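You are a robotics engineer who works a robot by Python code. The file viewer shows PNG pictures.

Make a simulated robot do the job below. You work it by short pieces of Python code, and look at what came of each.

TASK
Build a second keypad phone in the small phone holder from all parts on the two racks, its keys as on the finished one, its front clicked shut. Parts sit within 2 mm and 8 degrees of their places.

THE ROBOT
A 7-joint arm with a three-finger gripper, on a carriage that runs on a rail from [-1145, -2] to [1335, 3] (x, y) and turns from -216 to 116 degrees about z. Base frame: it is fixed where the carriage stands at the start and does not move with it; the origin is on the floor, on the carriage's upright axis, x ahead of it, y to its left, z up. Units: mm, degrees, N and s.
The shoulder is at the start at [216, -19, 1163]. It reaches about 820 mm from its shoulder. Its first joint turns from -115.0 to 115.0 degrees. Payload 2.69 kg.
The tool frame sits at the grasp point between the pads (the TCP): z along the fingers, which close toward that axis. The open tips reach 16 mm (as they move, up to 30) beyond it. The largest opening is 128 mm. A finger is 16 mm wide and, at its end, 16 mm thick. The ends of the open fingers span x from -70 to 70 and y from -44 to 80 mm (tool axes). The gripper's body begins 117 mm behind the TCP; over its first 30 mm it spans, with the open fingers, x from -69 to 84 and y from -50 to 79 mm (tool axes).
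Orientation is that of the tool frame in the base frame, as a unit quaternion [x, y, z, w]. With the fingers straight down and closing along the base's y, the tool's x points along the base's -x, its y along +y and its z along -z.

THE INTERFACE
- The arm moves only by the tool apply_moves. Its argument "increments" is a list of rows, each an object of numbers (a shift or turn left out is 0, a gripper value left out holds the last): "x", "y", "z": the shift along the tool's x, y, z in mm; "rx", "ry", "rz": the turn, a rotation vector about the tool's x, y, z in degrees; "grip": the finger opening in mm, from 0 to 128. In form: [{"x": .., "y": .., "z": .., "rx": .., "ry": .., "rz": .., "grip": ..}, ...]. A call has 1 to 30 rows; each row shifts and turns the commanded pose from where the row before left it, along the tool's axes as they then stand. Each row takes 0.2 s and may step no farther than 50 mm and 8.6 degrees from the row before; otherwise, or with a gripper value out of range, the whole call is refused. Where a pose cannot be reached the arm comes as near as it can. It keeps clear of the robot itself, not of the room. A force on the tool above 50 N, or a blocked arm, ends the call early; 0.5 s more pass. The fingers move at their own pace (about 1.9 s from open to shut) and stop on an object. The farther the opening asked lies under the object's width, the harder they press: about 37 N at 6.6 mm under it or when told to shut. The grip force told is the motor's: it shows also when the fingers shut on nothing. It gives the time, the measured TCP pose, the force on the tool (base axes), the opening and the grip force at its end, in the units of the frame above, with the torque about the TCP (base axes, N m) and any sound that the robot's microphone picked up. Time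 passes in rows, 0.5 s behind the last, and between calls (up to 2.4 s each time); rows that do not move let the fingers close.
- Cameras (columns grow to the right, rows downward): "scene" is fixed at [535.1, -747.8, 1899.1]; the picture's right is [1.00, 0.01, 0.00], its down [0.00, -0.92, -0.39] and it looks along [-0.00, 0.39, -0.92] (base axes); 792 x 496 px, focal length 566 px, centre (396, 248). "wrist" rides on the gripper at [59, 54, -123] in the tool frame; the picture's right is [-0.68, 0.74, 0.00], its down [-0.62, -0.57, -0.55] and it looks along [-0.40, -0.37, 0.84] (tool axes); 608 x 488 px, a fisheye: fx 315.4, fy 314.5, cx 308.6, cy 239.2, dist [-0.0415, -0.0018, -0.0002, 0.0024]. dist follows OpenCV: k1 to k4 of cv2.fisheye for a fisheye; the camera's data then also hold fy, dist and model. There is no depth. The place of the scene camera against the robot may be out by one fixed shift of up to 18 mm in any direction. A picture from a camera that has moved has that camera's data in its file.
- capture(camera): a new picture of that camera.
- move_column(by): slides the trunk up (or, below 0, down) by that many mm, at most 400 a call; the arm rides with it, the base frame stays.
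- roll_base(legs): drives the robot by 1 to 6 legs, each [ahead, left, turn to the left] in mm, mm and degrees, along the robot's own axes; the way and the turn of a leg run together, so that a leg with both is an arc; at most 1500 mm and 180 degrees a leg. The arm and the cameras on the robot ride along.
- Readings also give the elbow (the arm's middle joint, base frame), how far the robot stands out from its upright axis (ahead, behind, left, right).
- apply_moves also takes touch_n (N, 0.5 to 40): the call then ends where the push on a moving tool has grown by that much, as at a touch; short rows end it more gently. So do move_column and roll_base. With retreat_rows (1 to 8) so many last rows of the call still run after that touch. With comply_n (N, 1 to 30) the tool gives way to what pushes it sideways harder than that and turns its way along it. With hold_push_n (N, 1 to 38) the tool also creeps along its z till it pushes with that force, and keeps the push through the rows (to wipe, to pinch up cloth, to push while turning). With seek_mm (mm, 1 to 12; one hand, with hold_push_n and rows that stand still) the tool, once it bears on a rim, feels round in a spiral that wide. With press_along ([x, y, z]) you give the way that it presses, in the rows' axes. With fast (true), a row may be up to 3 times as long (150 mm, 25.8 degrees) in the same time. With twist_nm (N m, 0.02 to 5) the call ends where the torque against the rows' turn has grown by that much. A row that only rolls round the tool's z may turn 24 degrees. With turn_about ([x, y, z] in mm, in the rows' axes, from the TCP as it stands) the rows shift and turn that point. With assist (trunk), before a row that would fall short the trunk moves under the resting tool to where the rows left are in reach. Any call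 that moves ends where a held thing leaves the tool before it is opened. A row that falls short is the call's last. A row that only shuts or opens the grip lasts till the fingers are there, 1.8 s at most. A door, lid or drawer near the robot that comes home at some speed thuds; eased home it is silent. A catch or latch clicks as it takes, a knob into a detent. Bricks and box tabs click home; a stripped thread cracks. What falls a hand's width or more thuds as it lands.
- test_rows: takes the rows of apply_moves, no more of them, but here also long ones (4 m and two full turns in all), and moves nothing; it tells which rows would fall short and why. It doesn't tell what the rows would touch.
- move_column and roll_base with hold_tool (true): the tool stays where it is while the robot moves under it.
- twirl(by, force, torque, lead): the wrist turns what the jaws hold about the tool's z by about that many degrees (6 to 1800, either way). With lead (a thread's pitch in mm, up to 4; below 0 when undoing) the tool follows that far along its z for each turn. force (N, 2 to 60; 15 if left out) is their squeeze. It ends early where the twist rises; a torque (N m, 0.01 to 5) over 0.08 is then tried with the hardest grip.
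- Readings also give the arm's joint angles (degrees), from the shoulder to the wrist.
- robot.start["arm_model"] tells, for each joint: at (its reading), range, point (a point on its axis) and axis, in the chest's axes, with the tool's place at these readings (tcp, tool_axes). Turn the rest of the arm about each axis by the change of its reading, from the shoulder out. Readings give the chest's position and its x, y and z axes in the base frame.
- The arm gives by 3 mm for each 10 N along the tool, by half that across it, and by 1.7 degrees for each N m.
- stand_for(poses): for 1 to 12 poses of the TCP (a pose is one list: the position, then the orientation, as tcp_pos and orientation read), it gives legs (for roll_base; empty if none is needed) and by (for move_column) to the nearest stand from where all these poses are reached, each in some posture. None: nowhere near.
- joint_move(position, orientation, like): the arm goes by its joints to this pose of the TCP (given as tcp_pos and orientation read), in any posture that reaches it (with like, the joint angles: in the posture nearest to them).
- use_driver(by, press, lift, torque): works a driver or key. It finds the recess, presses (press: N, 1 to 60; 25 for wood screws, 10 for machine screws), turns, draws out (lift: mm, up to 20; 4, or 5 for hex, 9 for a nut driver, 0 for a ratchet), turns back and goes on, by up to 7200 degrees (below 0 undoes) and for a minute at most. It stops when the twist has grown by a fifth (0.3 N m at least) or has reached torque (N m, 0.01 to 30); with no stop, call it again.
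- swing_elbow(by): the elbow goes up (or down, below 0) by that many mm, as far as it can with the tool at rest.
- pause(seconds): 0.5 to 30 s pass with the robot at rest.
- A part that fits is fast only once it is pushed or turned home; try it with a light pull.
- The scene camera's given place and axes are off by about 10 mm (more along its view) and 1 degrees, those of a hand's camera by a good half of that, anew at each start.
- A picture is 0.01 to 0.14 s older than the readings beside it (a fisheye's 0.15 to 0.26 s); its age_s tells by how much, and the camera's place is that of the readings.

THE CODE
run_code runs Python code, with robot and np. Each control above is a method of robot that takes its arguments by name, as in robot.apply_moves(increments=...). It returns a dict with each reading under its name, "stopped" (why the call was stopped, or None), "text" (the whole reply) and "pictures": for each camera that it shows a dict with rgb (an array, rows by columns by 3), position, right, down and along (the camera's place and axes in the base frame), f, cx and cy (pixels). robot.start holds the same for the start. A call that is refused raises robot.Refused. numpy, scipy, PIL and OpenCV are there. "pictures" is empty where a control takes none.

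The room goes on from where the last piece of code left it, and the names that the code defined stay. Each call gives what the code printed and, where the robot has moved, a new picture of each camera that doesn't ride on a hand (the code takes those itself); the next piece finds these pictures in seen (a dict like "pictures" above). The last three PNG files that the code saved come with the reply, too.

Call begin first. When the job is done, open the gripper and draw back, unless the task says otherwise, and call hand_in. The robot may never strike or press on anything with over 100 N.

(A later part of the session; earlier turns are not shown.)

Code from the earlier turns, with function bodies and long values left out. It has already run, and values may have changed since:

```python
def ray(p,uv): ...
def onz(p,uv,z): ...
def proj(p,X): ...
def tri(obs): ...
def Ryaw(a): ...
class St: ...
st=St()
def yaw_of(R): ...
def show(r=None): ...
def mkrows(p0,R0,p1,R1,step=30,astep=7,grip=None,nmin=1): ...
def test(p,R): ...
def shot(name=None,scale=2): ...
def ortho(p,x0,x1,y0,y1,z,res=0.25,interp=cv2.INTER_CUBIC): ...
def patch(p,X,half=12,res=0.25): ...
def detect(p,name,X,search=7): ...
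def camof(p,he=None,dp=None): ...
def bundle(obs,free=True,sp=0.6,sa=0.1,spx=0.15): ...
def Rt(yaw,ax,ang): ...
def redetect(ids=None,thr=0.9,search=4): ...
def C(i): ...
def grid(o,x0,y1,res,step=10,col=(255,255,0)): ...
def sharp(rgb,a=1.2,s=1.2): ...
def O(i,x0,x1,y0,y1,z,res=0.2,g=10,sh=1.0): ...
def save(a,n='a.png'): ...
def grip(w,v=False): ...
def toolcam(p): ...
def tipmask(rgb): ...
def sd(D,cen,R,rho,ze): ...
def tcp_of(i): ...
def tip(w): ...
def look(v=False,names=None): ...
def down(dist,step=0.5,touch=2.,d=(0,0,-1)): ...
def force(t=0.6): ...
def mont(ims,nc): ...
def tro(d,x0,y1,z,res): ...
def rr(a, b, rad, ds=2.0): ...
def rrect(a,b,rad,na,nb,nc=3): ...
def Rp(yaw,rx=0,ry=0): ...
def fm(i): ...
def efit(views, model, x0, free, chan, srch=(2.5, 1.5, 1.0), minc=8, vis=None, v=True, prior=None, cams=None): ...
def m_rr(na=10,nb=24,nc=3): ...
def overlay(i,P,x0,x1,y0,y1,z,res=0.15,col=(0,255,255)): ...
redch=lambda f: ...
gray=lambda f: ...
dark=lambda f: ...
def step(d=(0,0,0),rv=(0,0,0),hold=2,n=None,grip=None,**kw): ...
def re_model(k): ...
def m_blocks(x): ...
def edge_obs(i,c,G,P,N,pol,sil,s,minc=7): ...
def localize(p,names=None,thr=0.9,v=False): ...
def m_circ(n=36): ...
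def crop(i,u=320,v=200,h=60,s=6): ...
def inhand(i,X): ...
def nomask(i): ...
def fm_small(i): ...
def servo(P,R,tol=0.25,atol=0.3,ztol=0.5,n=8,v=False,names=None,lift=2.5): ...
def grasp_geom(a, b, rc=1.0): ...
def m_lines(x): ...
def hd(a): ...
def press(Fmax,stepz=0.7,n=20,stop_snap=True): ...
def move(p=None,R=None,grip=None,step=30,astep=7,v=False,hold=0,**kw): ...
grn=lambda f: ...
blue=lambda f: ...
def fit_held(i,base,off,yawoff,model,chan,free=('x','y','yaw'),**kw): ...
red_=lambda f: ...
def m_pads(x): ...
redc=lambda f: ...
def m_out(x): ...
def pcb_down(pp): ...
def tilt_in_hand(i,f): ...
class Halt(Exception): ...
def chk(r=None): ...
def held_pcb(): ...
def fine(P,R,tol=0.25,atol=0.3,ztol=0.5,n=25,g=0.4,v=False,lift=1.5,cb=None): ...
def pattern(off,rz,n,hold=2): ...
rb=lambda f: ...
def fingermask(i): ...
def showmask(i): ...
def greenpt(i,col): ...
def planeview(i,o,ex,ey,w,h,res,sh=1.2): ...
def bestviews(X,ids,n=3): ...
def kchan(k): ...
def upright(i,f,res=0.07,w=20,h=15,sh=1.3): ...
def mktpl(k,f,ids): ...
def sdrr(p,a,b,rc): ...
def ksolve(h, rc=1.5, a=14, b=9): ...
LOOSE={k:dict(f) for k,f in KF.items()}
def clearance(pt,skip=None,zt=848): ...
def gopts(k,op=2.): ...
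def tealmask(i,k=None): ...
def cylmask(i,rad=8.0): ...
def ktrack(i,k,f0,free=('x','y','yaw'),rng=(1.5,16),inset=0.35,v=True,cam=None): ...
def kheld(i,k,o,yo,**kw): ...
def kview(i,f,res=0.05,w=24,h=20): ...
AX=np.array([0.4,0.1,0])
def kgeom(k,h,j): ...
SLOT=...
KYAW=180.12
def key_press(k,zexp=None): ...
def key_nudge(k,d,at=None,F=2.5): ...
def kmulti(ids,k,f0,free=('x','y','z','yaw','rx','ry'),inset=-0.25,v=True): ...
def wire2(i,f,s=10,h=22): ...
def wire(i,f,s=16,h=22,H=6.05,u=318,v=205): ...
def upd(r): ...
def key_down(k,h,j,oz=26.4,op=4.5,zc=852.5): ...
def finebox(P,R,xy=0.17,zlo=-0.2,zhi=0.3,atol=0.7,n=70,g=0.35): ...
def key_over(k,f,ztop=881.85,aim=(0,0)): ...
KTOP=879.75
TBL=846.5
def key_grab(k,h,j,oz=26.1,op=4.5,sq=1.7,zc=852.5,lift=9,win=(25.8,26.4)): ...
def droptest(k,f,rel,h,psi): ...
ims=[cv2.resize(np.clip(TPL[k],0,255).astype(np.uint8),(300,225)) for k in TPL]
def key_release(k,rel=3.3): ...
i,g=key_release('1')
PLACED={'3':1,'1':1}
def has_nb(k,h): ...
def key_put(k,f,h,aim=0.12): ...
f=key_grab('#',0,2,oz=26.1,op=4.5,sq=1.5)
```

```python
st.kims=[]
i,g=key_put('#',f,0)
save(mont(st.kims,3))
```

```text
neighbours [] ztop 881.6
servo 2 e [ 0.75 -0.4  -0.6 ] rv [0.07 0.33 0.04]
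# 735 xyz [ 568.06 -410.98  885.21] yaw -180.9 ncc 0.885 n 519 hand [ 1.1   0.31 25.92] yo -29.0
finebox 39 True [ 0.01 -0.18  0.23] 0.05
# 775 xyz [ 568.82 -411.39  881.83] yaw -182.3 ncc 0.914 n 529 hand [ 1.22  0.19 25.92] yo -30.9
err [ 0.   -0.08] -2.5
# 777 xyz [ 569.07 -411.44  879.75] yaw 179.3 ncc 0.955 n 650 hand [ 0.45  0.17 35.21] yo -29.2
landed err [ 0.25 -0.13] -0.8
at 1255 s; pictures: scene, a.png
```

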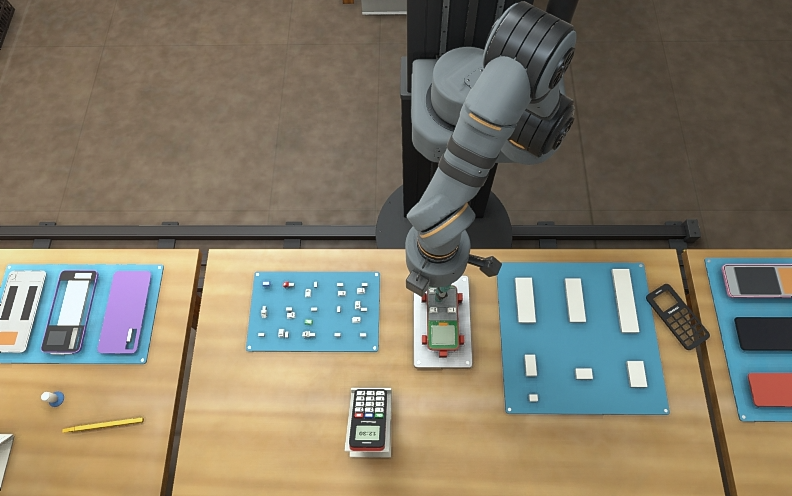

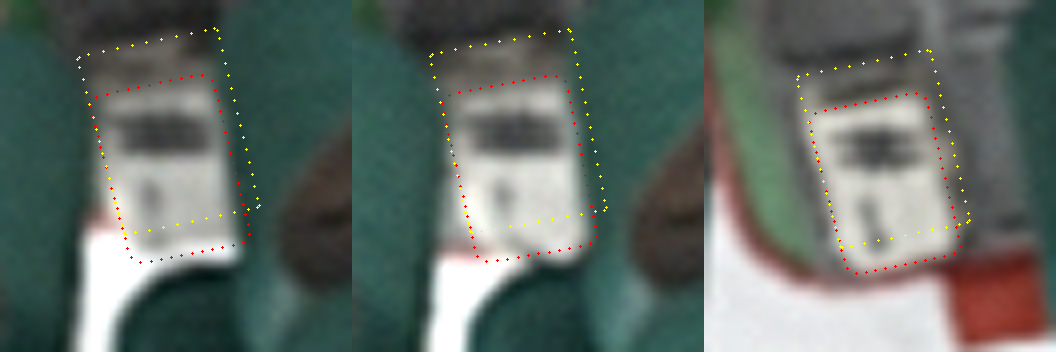

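```python
def visible(i,X,m=12):
    u=proj(C(i),X)[0]
    if not(20<u[0]<588 and 20<u[1]<430): return False
    return fm(i)[int(u[1])-m:int(u[1])+m+1,int(u[0])-m:int(u[0])+m+1].mean()<0.03
def survey(keys=None,at=(586,-436),z=918,psis=(-150,-60,-240),w=75):
    ids=[]
    if st.p[2]<z-3: move((st.p[0],st.p[1],z))
    for psi in psis:
        move((at[0],at[1],z),psi,grip=w,hold=2);chk();force(0.5);ids.append(look())
    st.sv=ids;out={}
    for k in (keys or PLACED):
        X=SLOT[k]+[0,0,KTOP];v=[i for i in ids if visible(i,X)]
        if len(v)<2: print(k,'views',v);continue
        f=kmulti(v,k,dict(x=X[0],y=X[1],z=KTOP,yaw=KYAW),free=('x','y','z','yaw'),v=False);out[k]=f
        print('%-5s'%k,len(v),'d',(np.array([f['x'],f['y'],f['z']])-X).round(2),'dyaw %.1f ncc %.2f'%(f['yaw']-KYAW,f['ncc']))
    save(mont([O(i,555,617,-472,-400,879.75,0.1) for i in ids],len(ids)),'b.png')
    return out
out=survey()
```

```text
3     3 d [ 0.06 -0.06  0.11] dyaw -0.9 ncc 0.91
1     3 d [ 0.17 -0.13  0.27] dyaw -0.3 ncc 0.96
#     3 d [ 0.17 -0.23  0.26] dyaw 0.1 ncc 0.89
at 1267 s; pictures: scene, b.png
```

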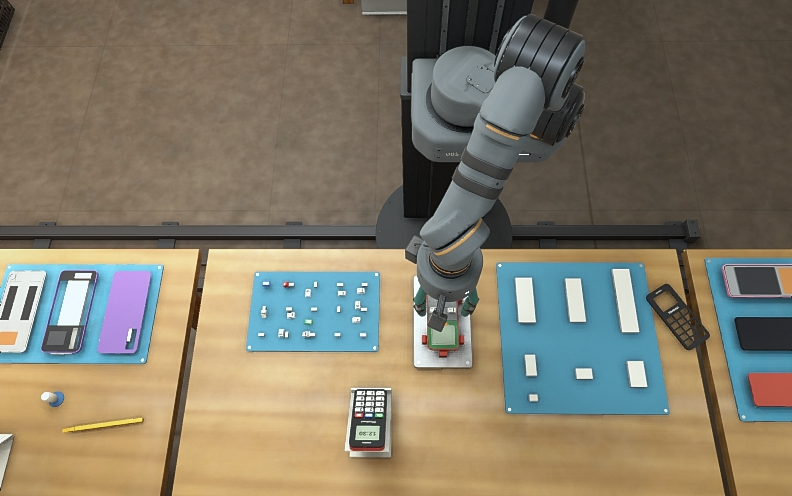

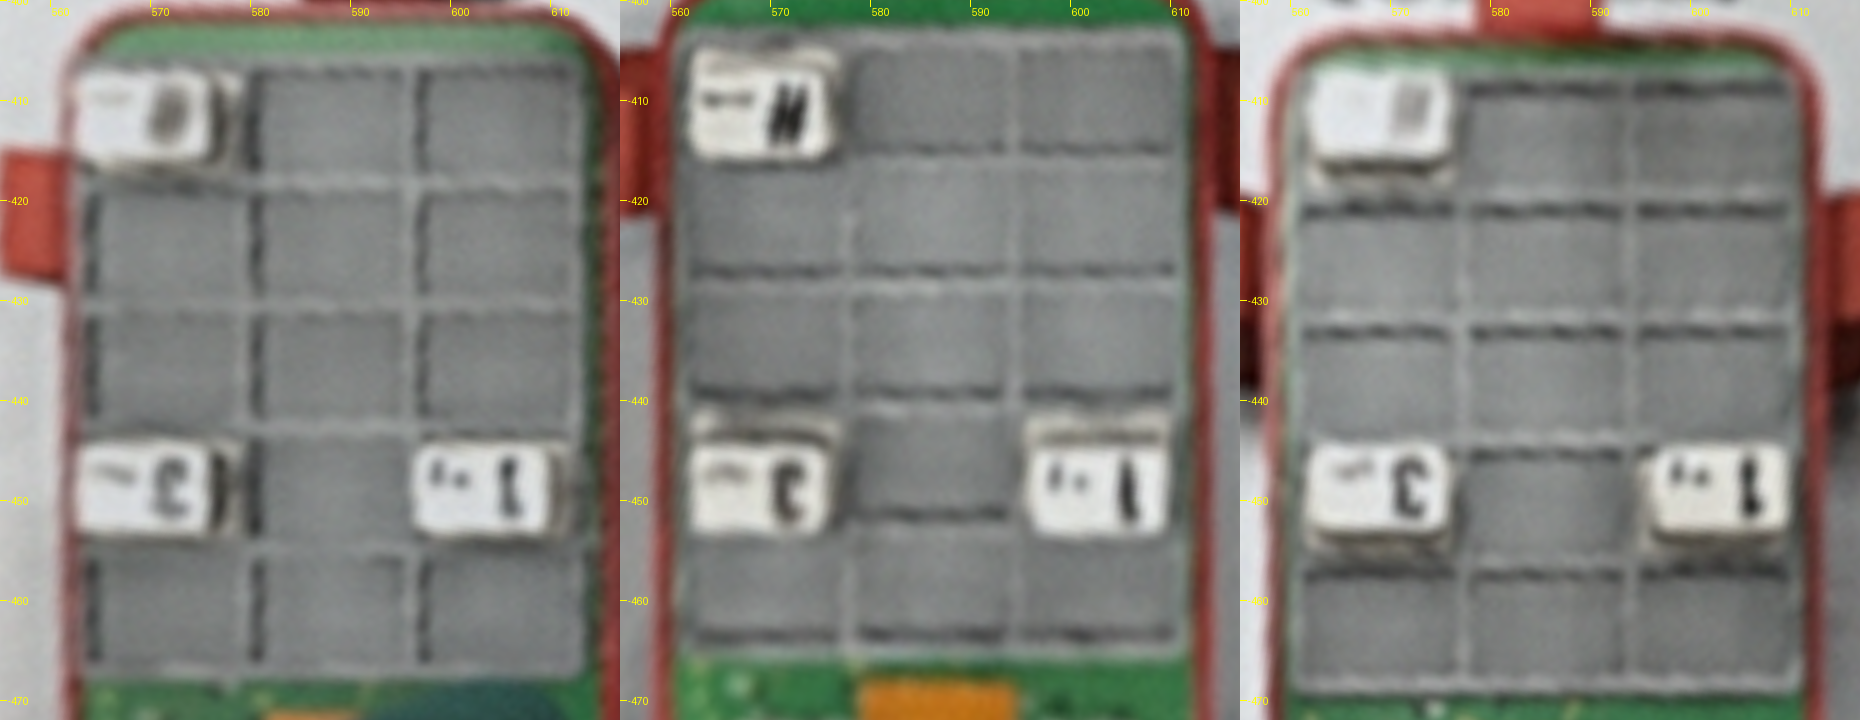

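```python
f=key_grab('6',180,1,oz=26.15,op=4.5,sq=1.5,win=(25.95,26.4))
save(mont(st.kims,3))
```

```text
servo 2 e [0.76 0.03 0.08] rv [-0.07 -0.13 -0.11]
fine 1 True [0.01, -0.13, -0.0, -0.1]
w 12.3 ff 2.7 closed [-0.24  0.79 26.06] 31.3 ncc 0.93
6 787 xyz [ 327.26 -407.69  860.19] yaw -87.1 ncc 0.920 n 344 hand [-0.23  0.8  26.06] yo 31.4
at 1279 s; pictures: scene, a.png
```

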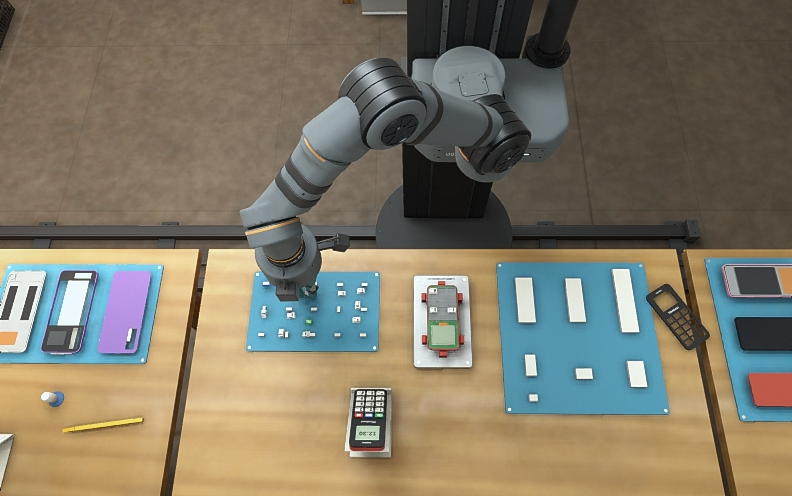

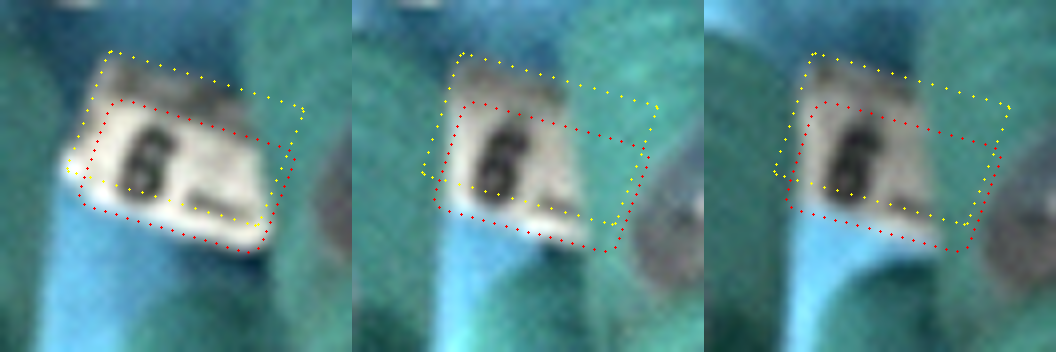

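```python
st.kims=[]
i,g=key_put('6',f,180)
save(mont(st.kims,3))
out=survey()
```

```text
neighbours ['3', '#'] ztop 882.0914335909725
servo 2 e [-0.03  0.14 -0.49] rv [0.21 0.04 0.32]
6 790 xyz [ 568.95 -436.65  885.58] yaw 180.0 ncc 0.778 n 343 hand [-0.25  0.93 26.06] yo 31.6
finebox 40 True [-0.11 -0.23  0.2 ] 0.17
6 831 xyz [ 568.85 -436.68  882.29] yaw 180.8 ncc 0.744 n 342 hand [-0.26  0.92 26.06] yo 32.4
err [-0.02 -0.38] 0.7
6 833 xyz [ 568.68 -436.15  879.75] yaw 180.9 ncc 0.932 n 646 hand [-0.61  1.35 36.04] yo 32.5
landed err [-0.19  0.15] 0.8
3     3 d [ 0.07 -0.14  0.06] dyaw -1.5 ncc 0.90
1     3 d [ 0.16 -0.16  0.26] dyaw -0.7 ncc 0.95
#     3 d [0.13 0.12 0.08] dyaw 0.9 ncc 0.92
6     3 d [-0.09 -0.03  0.14] dyaw 0.5 ncc 0.90
at 1344 s; pictures: scene, a.png, b.png
```

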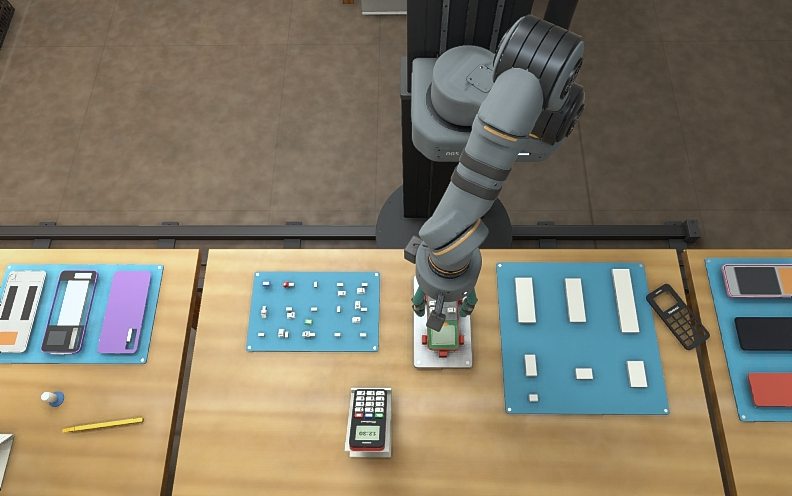

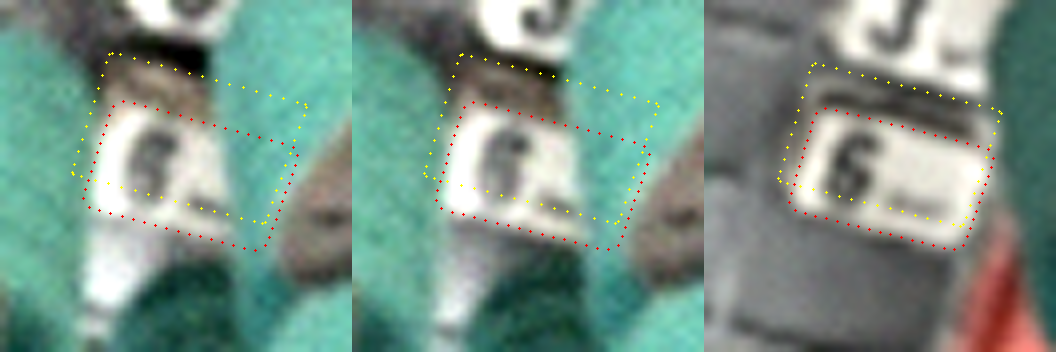

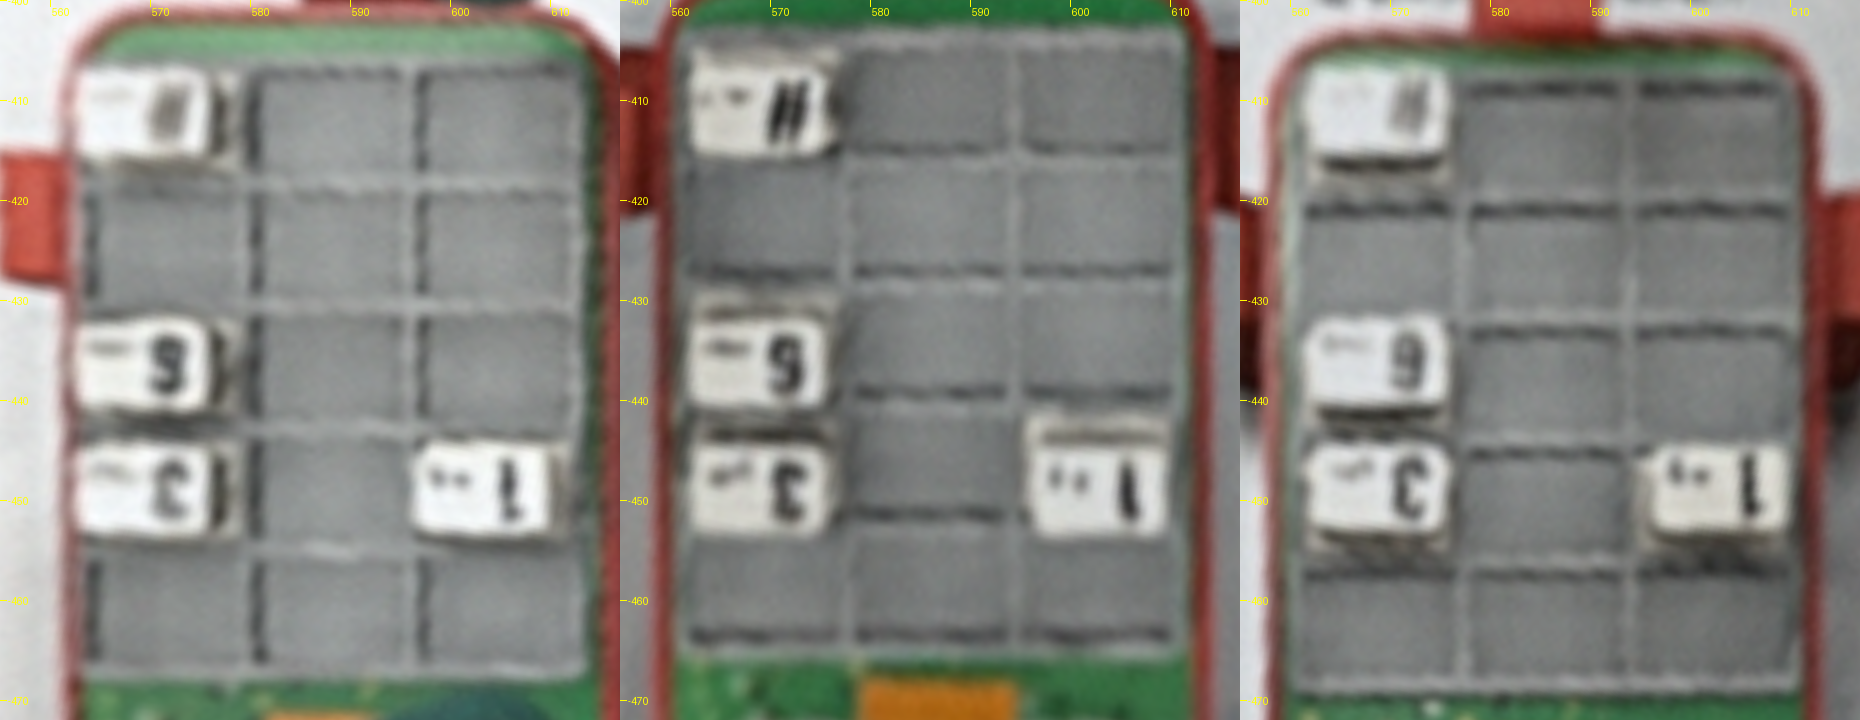

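```python
print({k:{h:float(v) for h,v in gopts(k).items()} for k in LOOSE})
f=key_grab('*',180,1,oz=26.15,op=4.5,sq=1.5,win=(25.95,26.4))
ims=list(st.kims);st.kims=[]
i,g=key_put('*',f,180)
save(mont(ims+st.kims,3))
```

```text
{'MENU': {90: 9.7, 270: 10.6, 0: 17.3, 180: 6.7}, '5': {90: -2.9, 270: -8.9, 0: -3.2, 180: -8.7}, '2': {90: -9.3, 270: -5.3, 0: -9.1, 180: -1.2}, '8': {90: -3.7, 270: -10.0, 0: -5.4, 180: -9.2}, 'CALL': {90: -2.6, 270: -1.1, 0: -2.4, 180: -1.6}, '4': {90: -8.2, 270: -1.4, 0: -8.9, 180: -1.0}, '*': {90: -2.6, 270: -0.6, 0: -5.6, 180: 1.7}, '0': {90: -5.1, 270: -9.8, 0: -10.0, 180: -3.2}}
servo 1 e [ 0.22 -0.43 -0.7 ] rv [-0.05  0.17 -0.03]
fine 2 True [0.07, -0.43, -0.08, -0.05]
w 11.6 ff 1.9 closed [-0.66  0.81 26.18] 31.7 ncc 0.78
fine 1 True [-0.28, 0.3, -0.19, -1.38]
w 12.1 ff 1.1 closed [-0.49  0.7  26.17] 30.0 ncc 0.79
fine 1 True [-0.54, -0.06, -0.02, -0.79]
w 11.8 ff 2.5 closed [-0.66  0.8  26.06] 31.0 ncc 0.76
* 851 xyz [ 422.42 -459.54  858.91] yaw 169.8 ncc 0.779 n 357 hand [-0.65  0.04 26.06] yo 19.5
Traceback (most recent call last):
  File "code105", line 3, in <module>
    f=key_grab('*',180,1,oz=26.15,op=4.5,sq=1.5,win=(25.95,26.4))
  File "code91", line 18, in key_grab
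    if st.r['finger_force']<1.5 or f2['ncc']<0.6 or np.linalg.norm(f2['o']-f1['o'])>0.4: raise Halt('grip?')
                                                                                         ^^^^^^^^^^^^^^^^^^^
Halt: grip?
at 1359 s; pictures: scene
```

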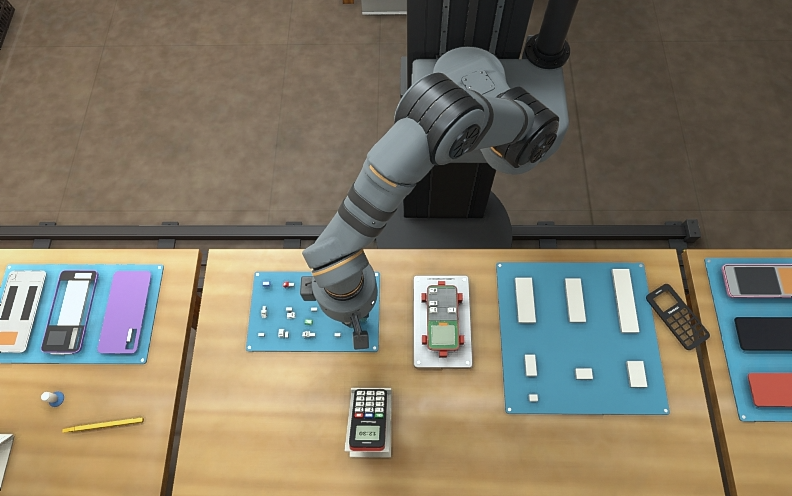

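```python
force(0.5);i=look();show()
save(mont(st.kims+[wire(i,None,s=8)],4))
save(crop(i,320,205,50,8),'b.png')
```

```text
t 1359.7 p [ 423.1 -459.5  885. ] yaw 150.2 z [0.002, 0.001, -1.0] w 11.8 ff 1.9 F [0.3, 0.3, -0.1] q [-28.6, 75.3, 36.3, 98.5, -14.0, 53.0, 58.7] stop None
   > mean force: [0.33, -0.28, -0.05]
at 1360 s; pictures: scene, a.png, b.png
```

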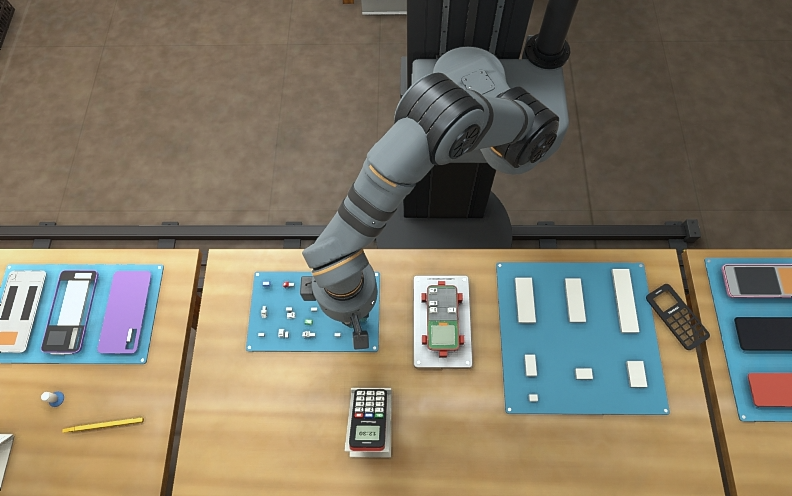

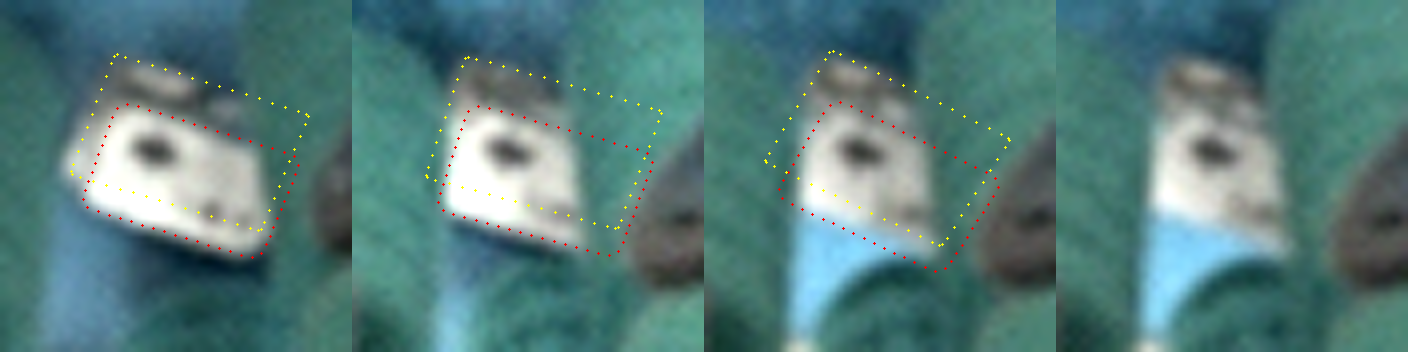

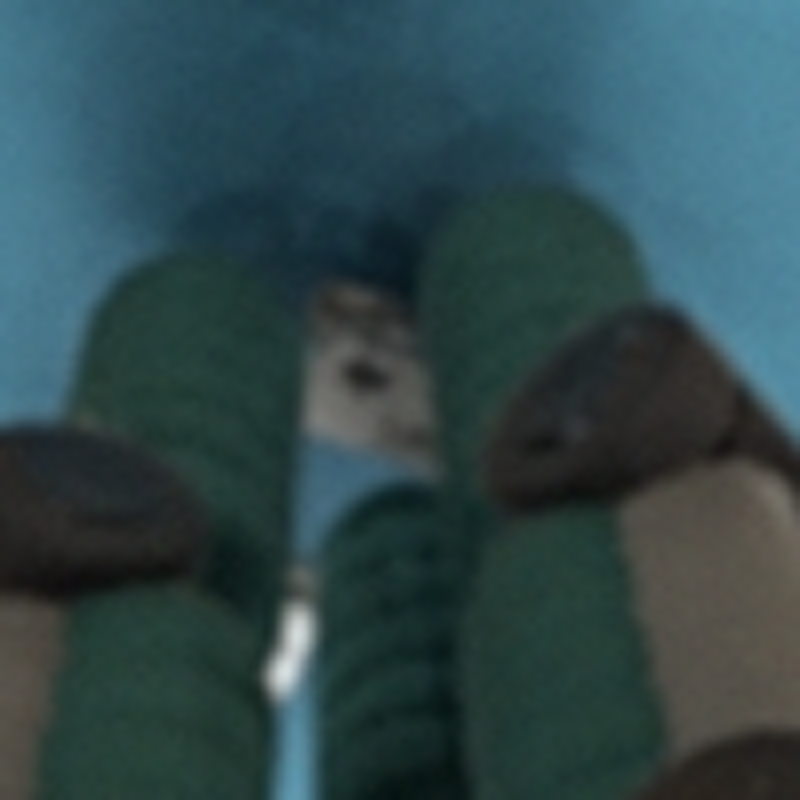

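```python
def key_bench(k,o,yo,at=(497,-480),hgt=0.7,kyaw=180,rel=3.3):
    psi=kyaw-yo;o=np.array(o,float)
    z=max(st.p[2],887);move((st.p[0],st.p[1],z),step=5);chk()
    move((at[0],at[1],z),psi,step=15,astep=5,hold=1);chk()
    servo((at[0],at[1],TBL+hgt+2+o[2]),psi,tol=2,ztol=0.8,atol=2,n=3)
    r=down(st.vp[2]-(TBL+hgt+o[2]),step=0.5,touch=1.5);force(0.5);i=look();P=st.vp+st.vR@o;print('key top above rest %.2f'%(P[2]-TBL),r['stopped'])
    grip(st.gcmd+rel);force(0.5);step((0,0,7),n=4);grip(26);force(0.5);j=look()
    g=ktrack(j,k,dict(x=P[0],y=P[1],z=TBL,yaw=kyaw),rng=(2.5,20));st.kims.append(wire2(j,g,s=8))
    LOOSE[k]=dict(x=g['x'],y=g['y'],z=TBL,yaw=g['yaw']%360)
    return g
st.kims=[]
g=key_bench('*',(-0.6,0.8,26.1),30)
save(mont(st.kims,1))
```

```text
servo 2 e [ 0.54  0.31 -0.74] rv [-0.19  0.25 -0.2 ]
key top above rest 0.11 None
* 857 xyz [ 495.73 -480.04  846.5 ] yaw 175.9 ncc 0.780 n 650 hand [-0.75  0.81 33.07] yo 26.2
at 1369 s; pictures: scene, a.png
```

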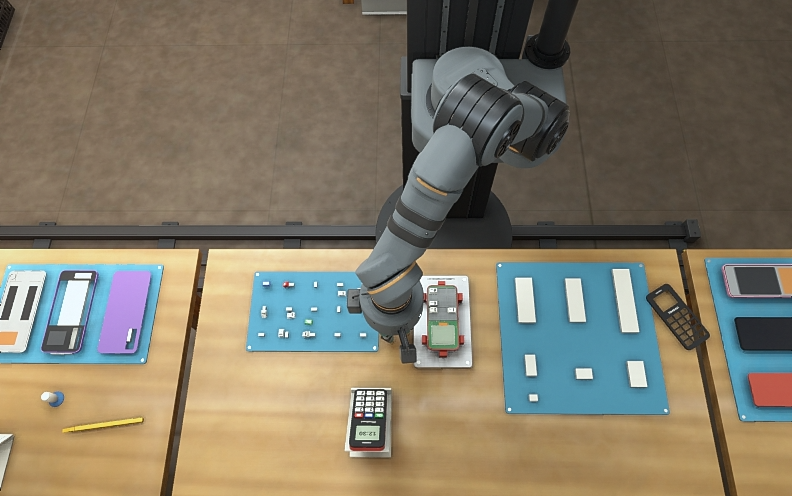

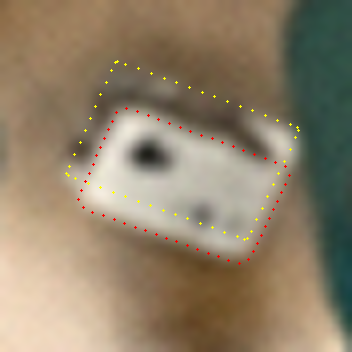

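```python
def key_locate(k,psis=(-270,-180,-90),dz=42,w=60,free=('x','y','yaw')):
    f=LOOSE[k];ids=[];z=max(f['z']+dz,888)
    if st.p[2]<z-2: move((st.p[0],st.p[1],z))
    for psi in psis:
        move((f['x'],f['y'],z),psi,grip=w,hold=2);chk();force(0.5);ids.append(look())
    g=kmulti(ids,k,dict(x=f['x'],y=f['y'],z=f['z'],yaw=f['yaw']),free=free)
    LOOSE[k].update(x=g['x'],y=g['y'],yaw=g['yaw']%360);st.lv=ids
    return [kview(i,g) for i in ids]
ims=key_locate('*')
save(mont(ims,3),'b.png')
f=key_grab('*',0,2,oz=26.05,op=4.5,sq=1.6,zc=846,win=(25.85,26.3))
save(mont(st.kims,3))
```

```text
* {'x': 495.98, 'y': -480.12, 'z': 846.5, 'yaw': 174.64, 'rx': 0.0, 'ry': 0.0, 'ncc': 0.94}
servo 2 e [ 0.29 -0.75 -0.54] rv [-0.01  0.22  0.54]
fine 8 True [-0.46, 0.12, 0.01, 0.53]
w 12.5 ff 3.0 closed [ 0.83  0.36 26.2 ] -31.9 ncc 0.82
* 874 xyz [ 496.07 -480.46  855.59] yaw -185.8 ncc 0.803 n 501 hand [ 0.67  0.39 26.2 ] yo -29.9
at 1396 s; pictures: scene, b.png, a.png
```

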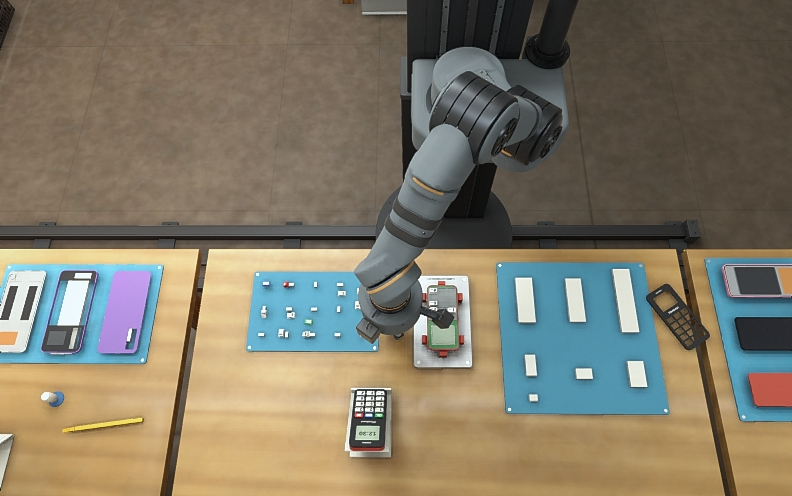

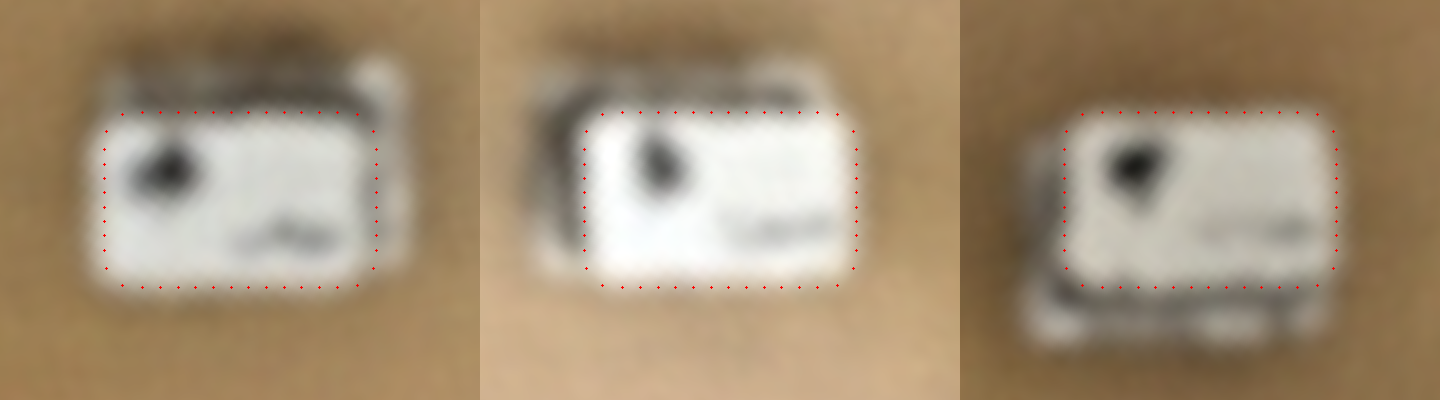

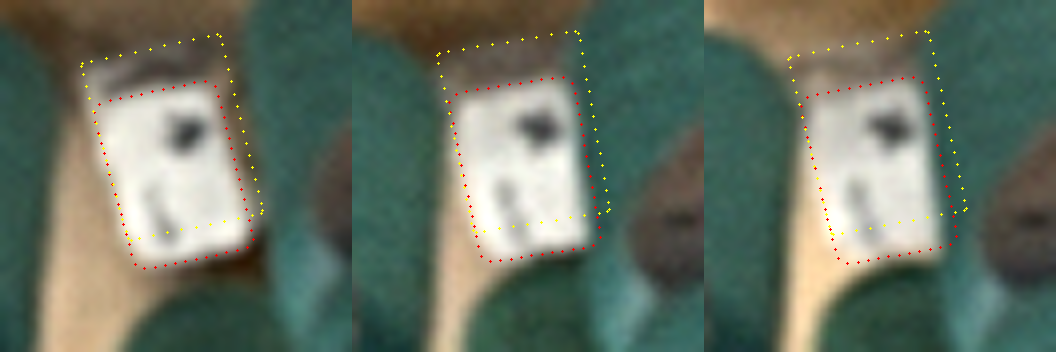

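```python
NOM={(0,2):((1.02,0.26),-30.3),(180,1):((-0.25,0.8),31.)}
def key_over(k,f,ztop=881.85,aim=(0,0),nom=None,wn=0.5):
    om,ym=[f['o']],[f['yo']]
    def est():
        o=np.mean(om,0);yo=np.mean(ym)
        if nom is not None: o[:2]=o[:2]*(1-wn)+wn*np.array(nom[0]);yo=yo*(1-wn)+wn*nom[1]
        psi=KYAW-yo
        return SLOT[k]+[aim[0],aim[1],ztop]-Ryaw(psi)@o,psi,o
    T,psi,o=est()
    move((st.p[0],st.p[1],T[2]+9),step=8);chk()
    move(T+[0,0,9],psi,step=15,astep=5,hold=1);chk()
    i=servo(T+[0,0,3],psi,tol=0.7,ztol=1,atol=0.8,n=3)
    f=kheld(i,k,om[0],ym[0],rng=(0.5,4));st.kims.append(wire(i,f,s=8));st.f=f
    if np.linalg.norm(f['o']-om[0])>0.5 or abs(f['yo']-ym[0])>5: raise Halt('key moved in the hand')
    om.append(f['o']);ym.append(f['yo']);T,psi,o=est()
    i=finebox(T,psi)
    if not st.ok: raise Halt('not centred')
    f=kheld(i,k,om[-1],ym[-1],rng=(0.5,4));st.kims.append(wire(i,f,s=8));st.f=f
    print('err meas',np.array([f['x'],f['y']])-SLOT[k][:2],'%.1f'%((f['yaw']-KYAW+180)%360-180),'blend',(st.vp+st.vR@o-SLOT[k]))
    if np.linalg.norm(f['o']-np.mean(om,0))>0.4: raise Halt('key moved in the hand')
    return f
def key_put(k,f,h,j,aim=0.15,wn=0.5):
    nb=has_nb(k,h)
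    ztop=max(881.6,908.15-f['o'][2]) if nb else 881.6
    print('neighbours',nb,'ztop',ztop)
    a=hd(KYAW+h)[:2]*aim
    f=key_over(k,f,ztop=ztop,aim=a,nom=NOM.get((h,j)),wn=wn)
    i,g=key_release(k);PLACED[k]=g
    return i,g
st.kims=[]
i,g=key_put('*',f,0,2,wn=0.65)
save(mont(st.kims,3))
out=survey()
```

```text
neighbours [] ztop 881.6
servo 1 e [-0.27 -0.5   0.57] rv [ 0.12 -0.32 -0.06]
* 876 xyz [ 602.88 -410.81  884.02] yaw -182.3 ncc 0.844 n 517 hand [ 0.96  0.37 26.2 ] yo -32.7
finebox 27 True [ 0.18 -0.03  0.15] -0.04
* 904 xyz [ 602.97 -411.31  881.75] yaw -182.6 ncc 0.841 n 521 hand [ 1.02  0.38 26.2 ] yo -33.4
err meas [ 0.16 -0.07] -2.7 blend [  0.05  -0.04 881.75]
* 906 xyz [ 602.73 -411.25  879.75] yaw 179.9 ncc 0.936 n 650 hand [ 1.11  0.69 34.94] yo -30.9
landed err [-0.08 -0.02] -0.2
3     3 d [ 0.01 -0.09  0.15] dyaw -1.3 ncc 0.90
1     3 d [ 0.14 -0.12  0.19] dyaw -0.4 ncc 0.95
#     3 d [0.1  0.15 0.17] dyaw 1.0 ncc 0.91
6     3 d [-0.15  0.03  0.13] dyaw -0.1 ncc 0.92
*     3 d [0.24 0.02 0.9 ] dyaw 1.3 ncc 0.93
at 1444 s; pictures: scene, a.png, b.png
```

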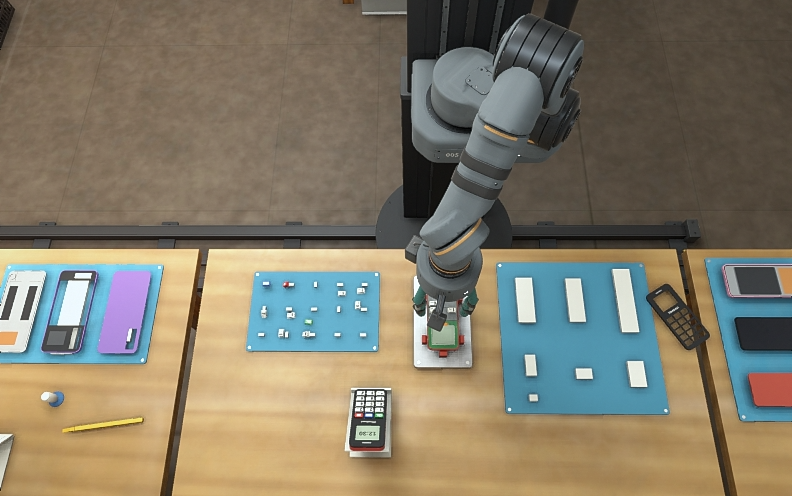

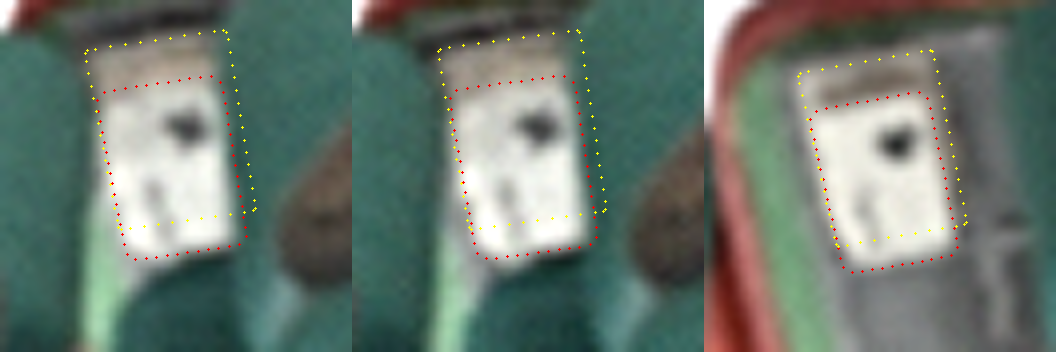

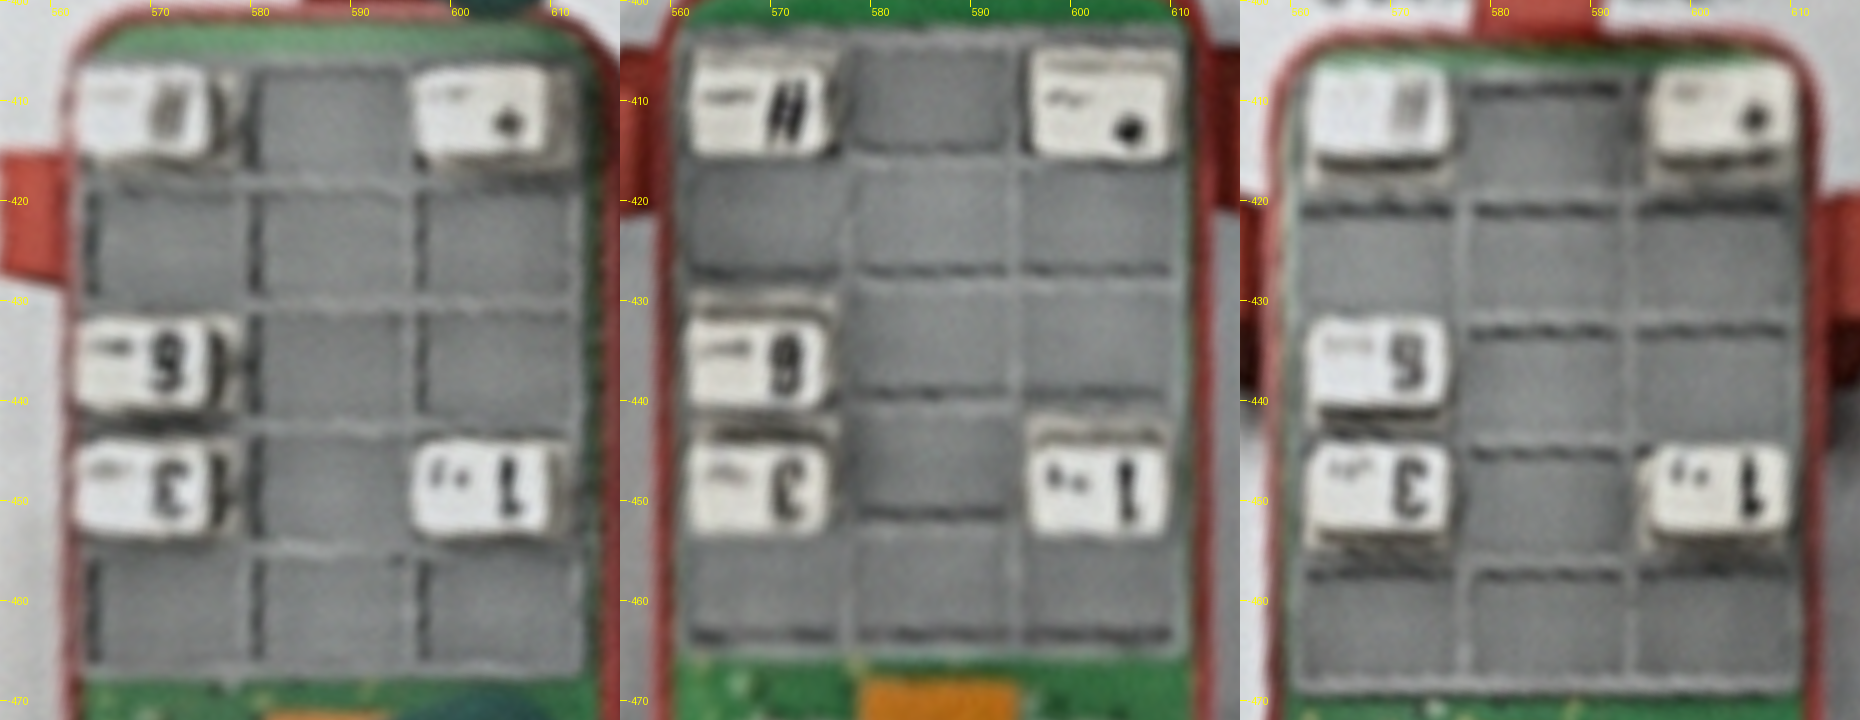

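```python
def tilts(keys=None):
    out={}
    for k in (keys or PLACED):
        X=SLOT[k]+[0,0,KTOP];v=[i for i in st.sv if visible(i,X)]
        f=kmulti(v,k,dict(x=X[0],y=X[1],z=KTOP,yaw=KYAW),v=False);n=Rp(f['yaw'],f['rx'],f['ry'])[:,2];out[k]=f
        print('%-5s'%k,'d',(np.array([f['x'],f['y'],f['z']])-X).round(2),'dyaw %.1f'%(f['yaw']-KYAW),'slope x,y deg',(-np.degrees(n[:2])).round(1),'ncc %.2f'%f['ncc'])
    return out
t=tilts()
save(mont([wire2(i,dict(x=SLOT[k][0],y=SLOT[k][1],z=KTOP,yaw=KYAW),s=10,h=18) for k in('*','1') for i in st.sv],3))
```

```text
3     d [ 0.03 -0.08  0.07] dyaw -1.2 slope x,y deg [ 4.  -2.9] ncc 0.91
1     d [ 0.14 -0.13  0.18] dyaw -0.4 slope x,y deg [ 0.7 -1.7] ncc 0.95
#     d [0.14 0.18 0.08] dyaw 0.3 slope x,y deg [ 2.6 -7.1] ncc 0.93
6     d [-0.14  0.03  0.06] dyaw 0.2 slope x,y deg [ 2.1 -6.4] ncc 0.92
*     d [0.27 0.03 0.71] dyaw 0.2 slope x,y deg [ 6.1 -4.1] ncc 0.95
at 1444 s; pictures: a.png
```

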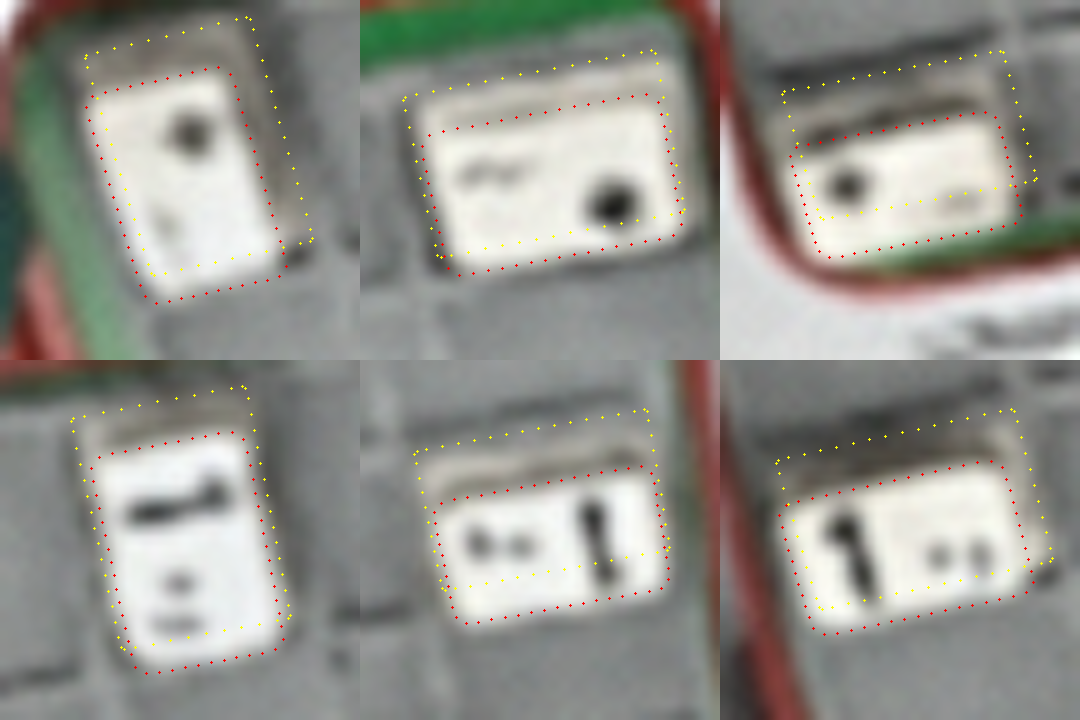

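```python
def key_shove(k,dirdeg,over=1.1,back=1.6,j=None,zadd=0.15,lat=0.):
    # dirdeg: base heading of the raised side; one finger pushes from there toward the pocket's middle
    half=7.0 if abs(np.cos(np.radians(dirdeg)))>0.7 else 4.5
    e=hd(dirdeg);w1=17.;w0=w1+2*(over+back)
    cen=SLOT[k]+e*(half-over-w1/2)+hd(dirdeg+90)*lat
    opts=[((dirdeg-90-120*jj+300)%360-300,jj) for jj in range(3)]
    opts=[o for o in opts if -275<=o[0]<=-20];psi=min(opts,key=lambda o:abs(o[0]+150))[0] if j is None else (dirdeg-90-120*j)
    T=cen-Ryaw(psi)@AX;T[2]=907.8+tip(w0)-tip(12.7)+zadd
    if st.p[2]<T[2]+6: move((st.p[0],st.p[1],T[2]+7))
    move(T+[0,0,7],psi,grip=w0,hold=2);chk();grip(w0)
    servo(T+[0,0,3],psi,tol=0.5,ztol=0.8,atol=1,n=4)
    i=finebox(T,psi,xy=0.3,zlo=-0.2,zhi=0.25,atol=1.5)
    if not st.ok: raise Halt('not centred')
    ims=[wire2(i,dict(x=SLOT[k][0],y=SLOT[k][1],z=KTOP,yaw=KYAW),s=8)]
    n=8;upd(robot.apply_moves(increments=[{'grip':float(w1)}]));force(0.6);i=look();print('w',st.w,'ff',st.r['finger_force'],st.r['mean force'])
    ims.append(wire2(i,dict(x=SLOT[k][0],y=SLOT[k][1],z=KTOP,yaw=KYAW),s=8))
    grip(w1+3.2);force(0.5);step((0,0,8),n=5);chk();i=look()
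    ims.append(wire2(i,dict(x=SLOT[k][0],y=SLOT[k][1],z=KTOP,yaw=KYAW),s=8));st.kims=ims
key_shove('*',0)
save(mont(st.kims,3))
out=survey()
```

```text
servo 1 e [0.44 0.09 0.41] rv [-0.28 -0.11 -0.22]
finebox 3 True [ 0.12 -0.13  0.2 ] -0.23
w 17.5 ff 0.0 [0.2, -0.17, 0.43]
3     3 d [ 0.01 -0.1   0.05] dyaw -1.7 ncc 0.87
1     3 d [ 0.17 -0.11  0.25] dyaw -0.7 ncc 0.95
#     3 d [0.05 0.16 0.08] dyaw 1.0 ncc 0.90
6     3 d [-0.1   0.03  0.2 ] dyaw 0.0 ncc 0.91
*     3 d [-0.11  0.12  0.24] dyaw -0.7 ncc 0.93
at 1469 s; pictures: scene, a.png, b.png
```

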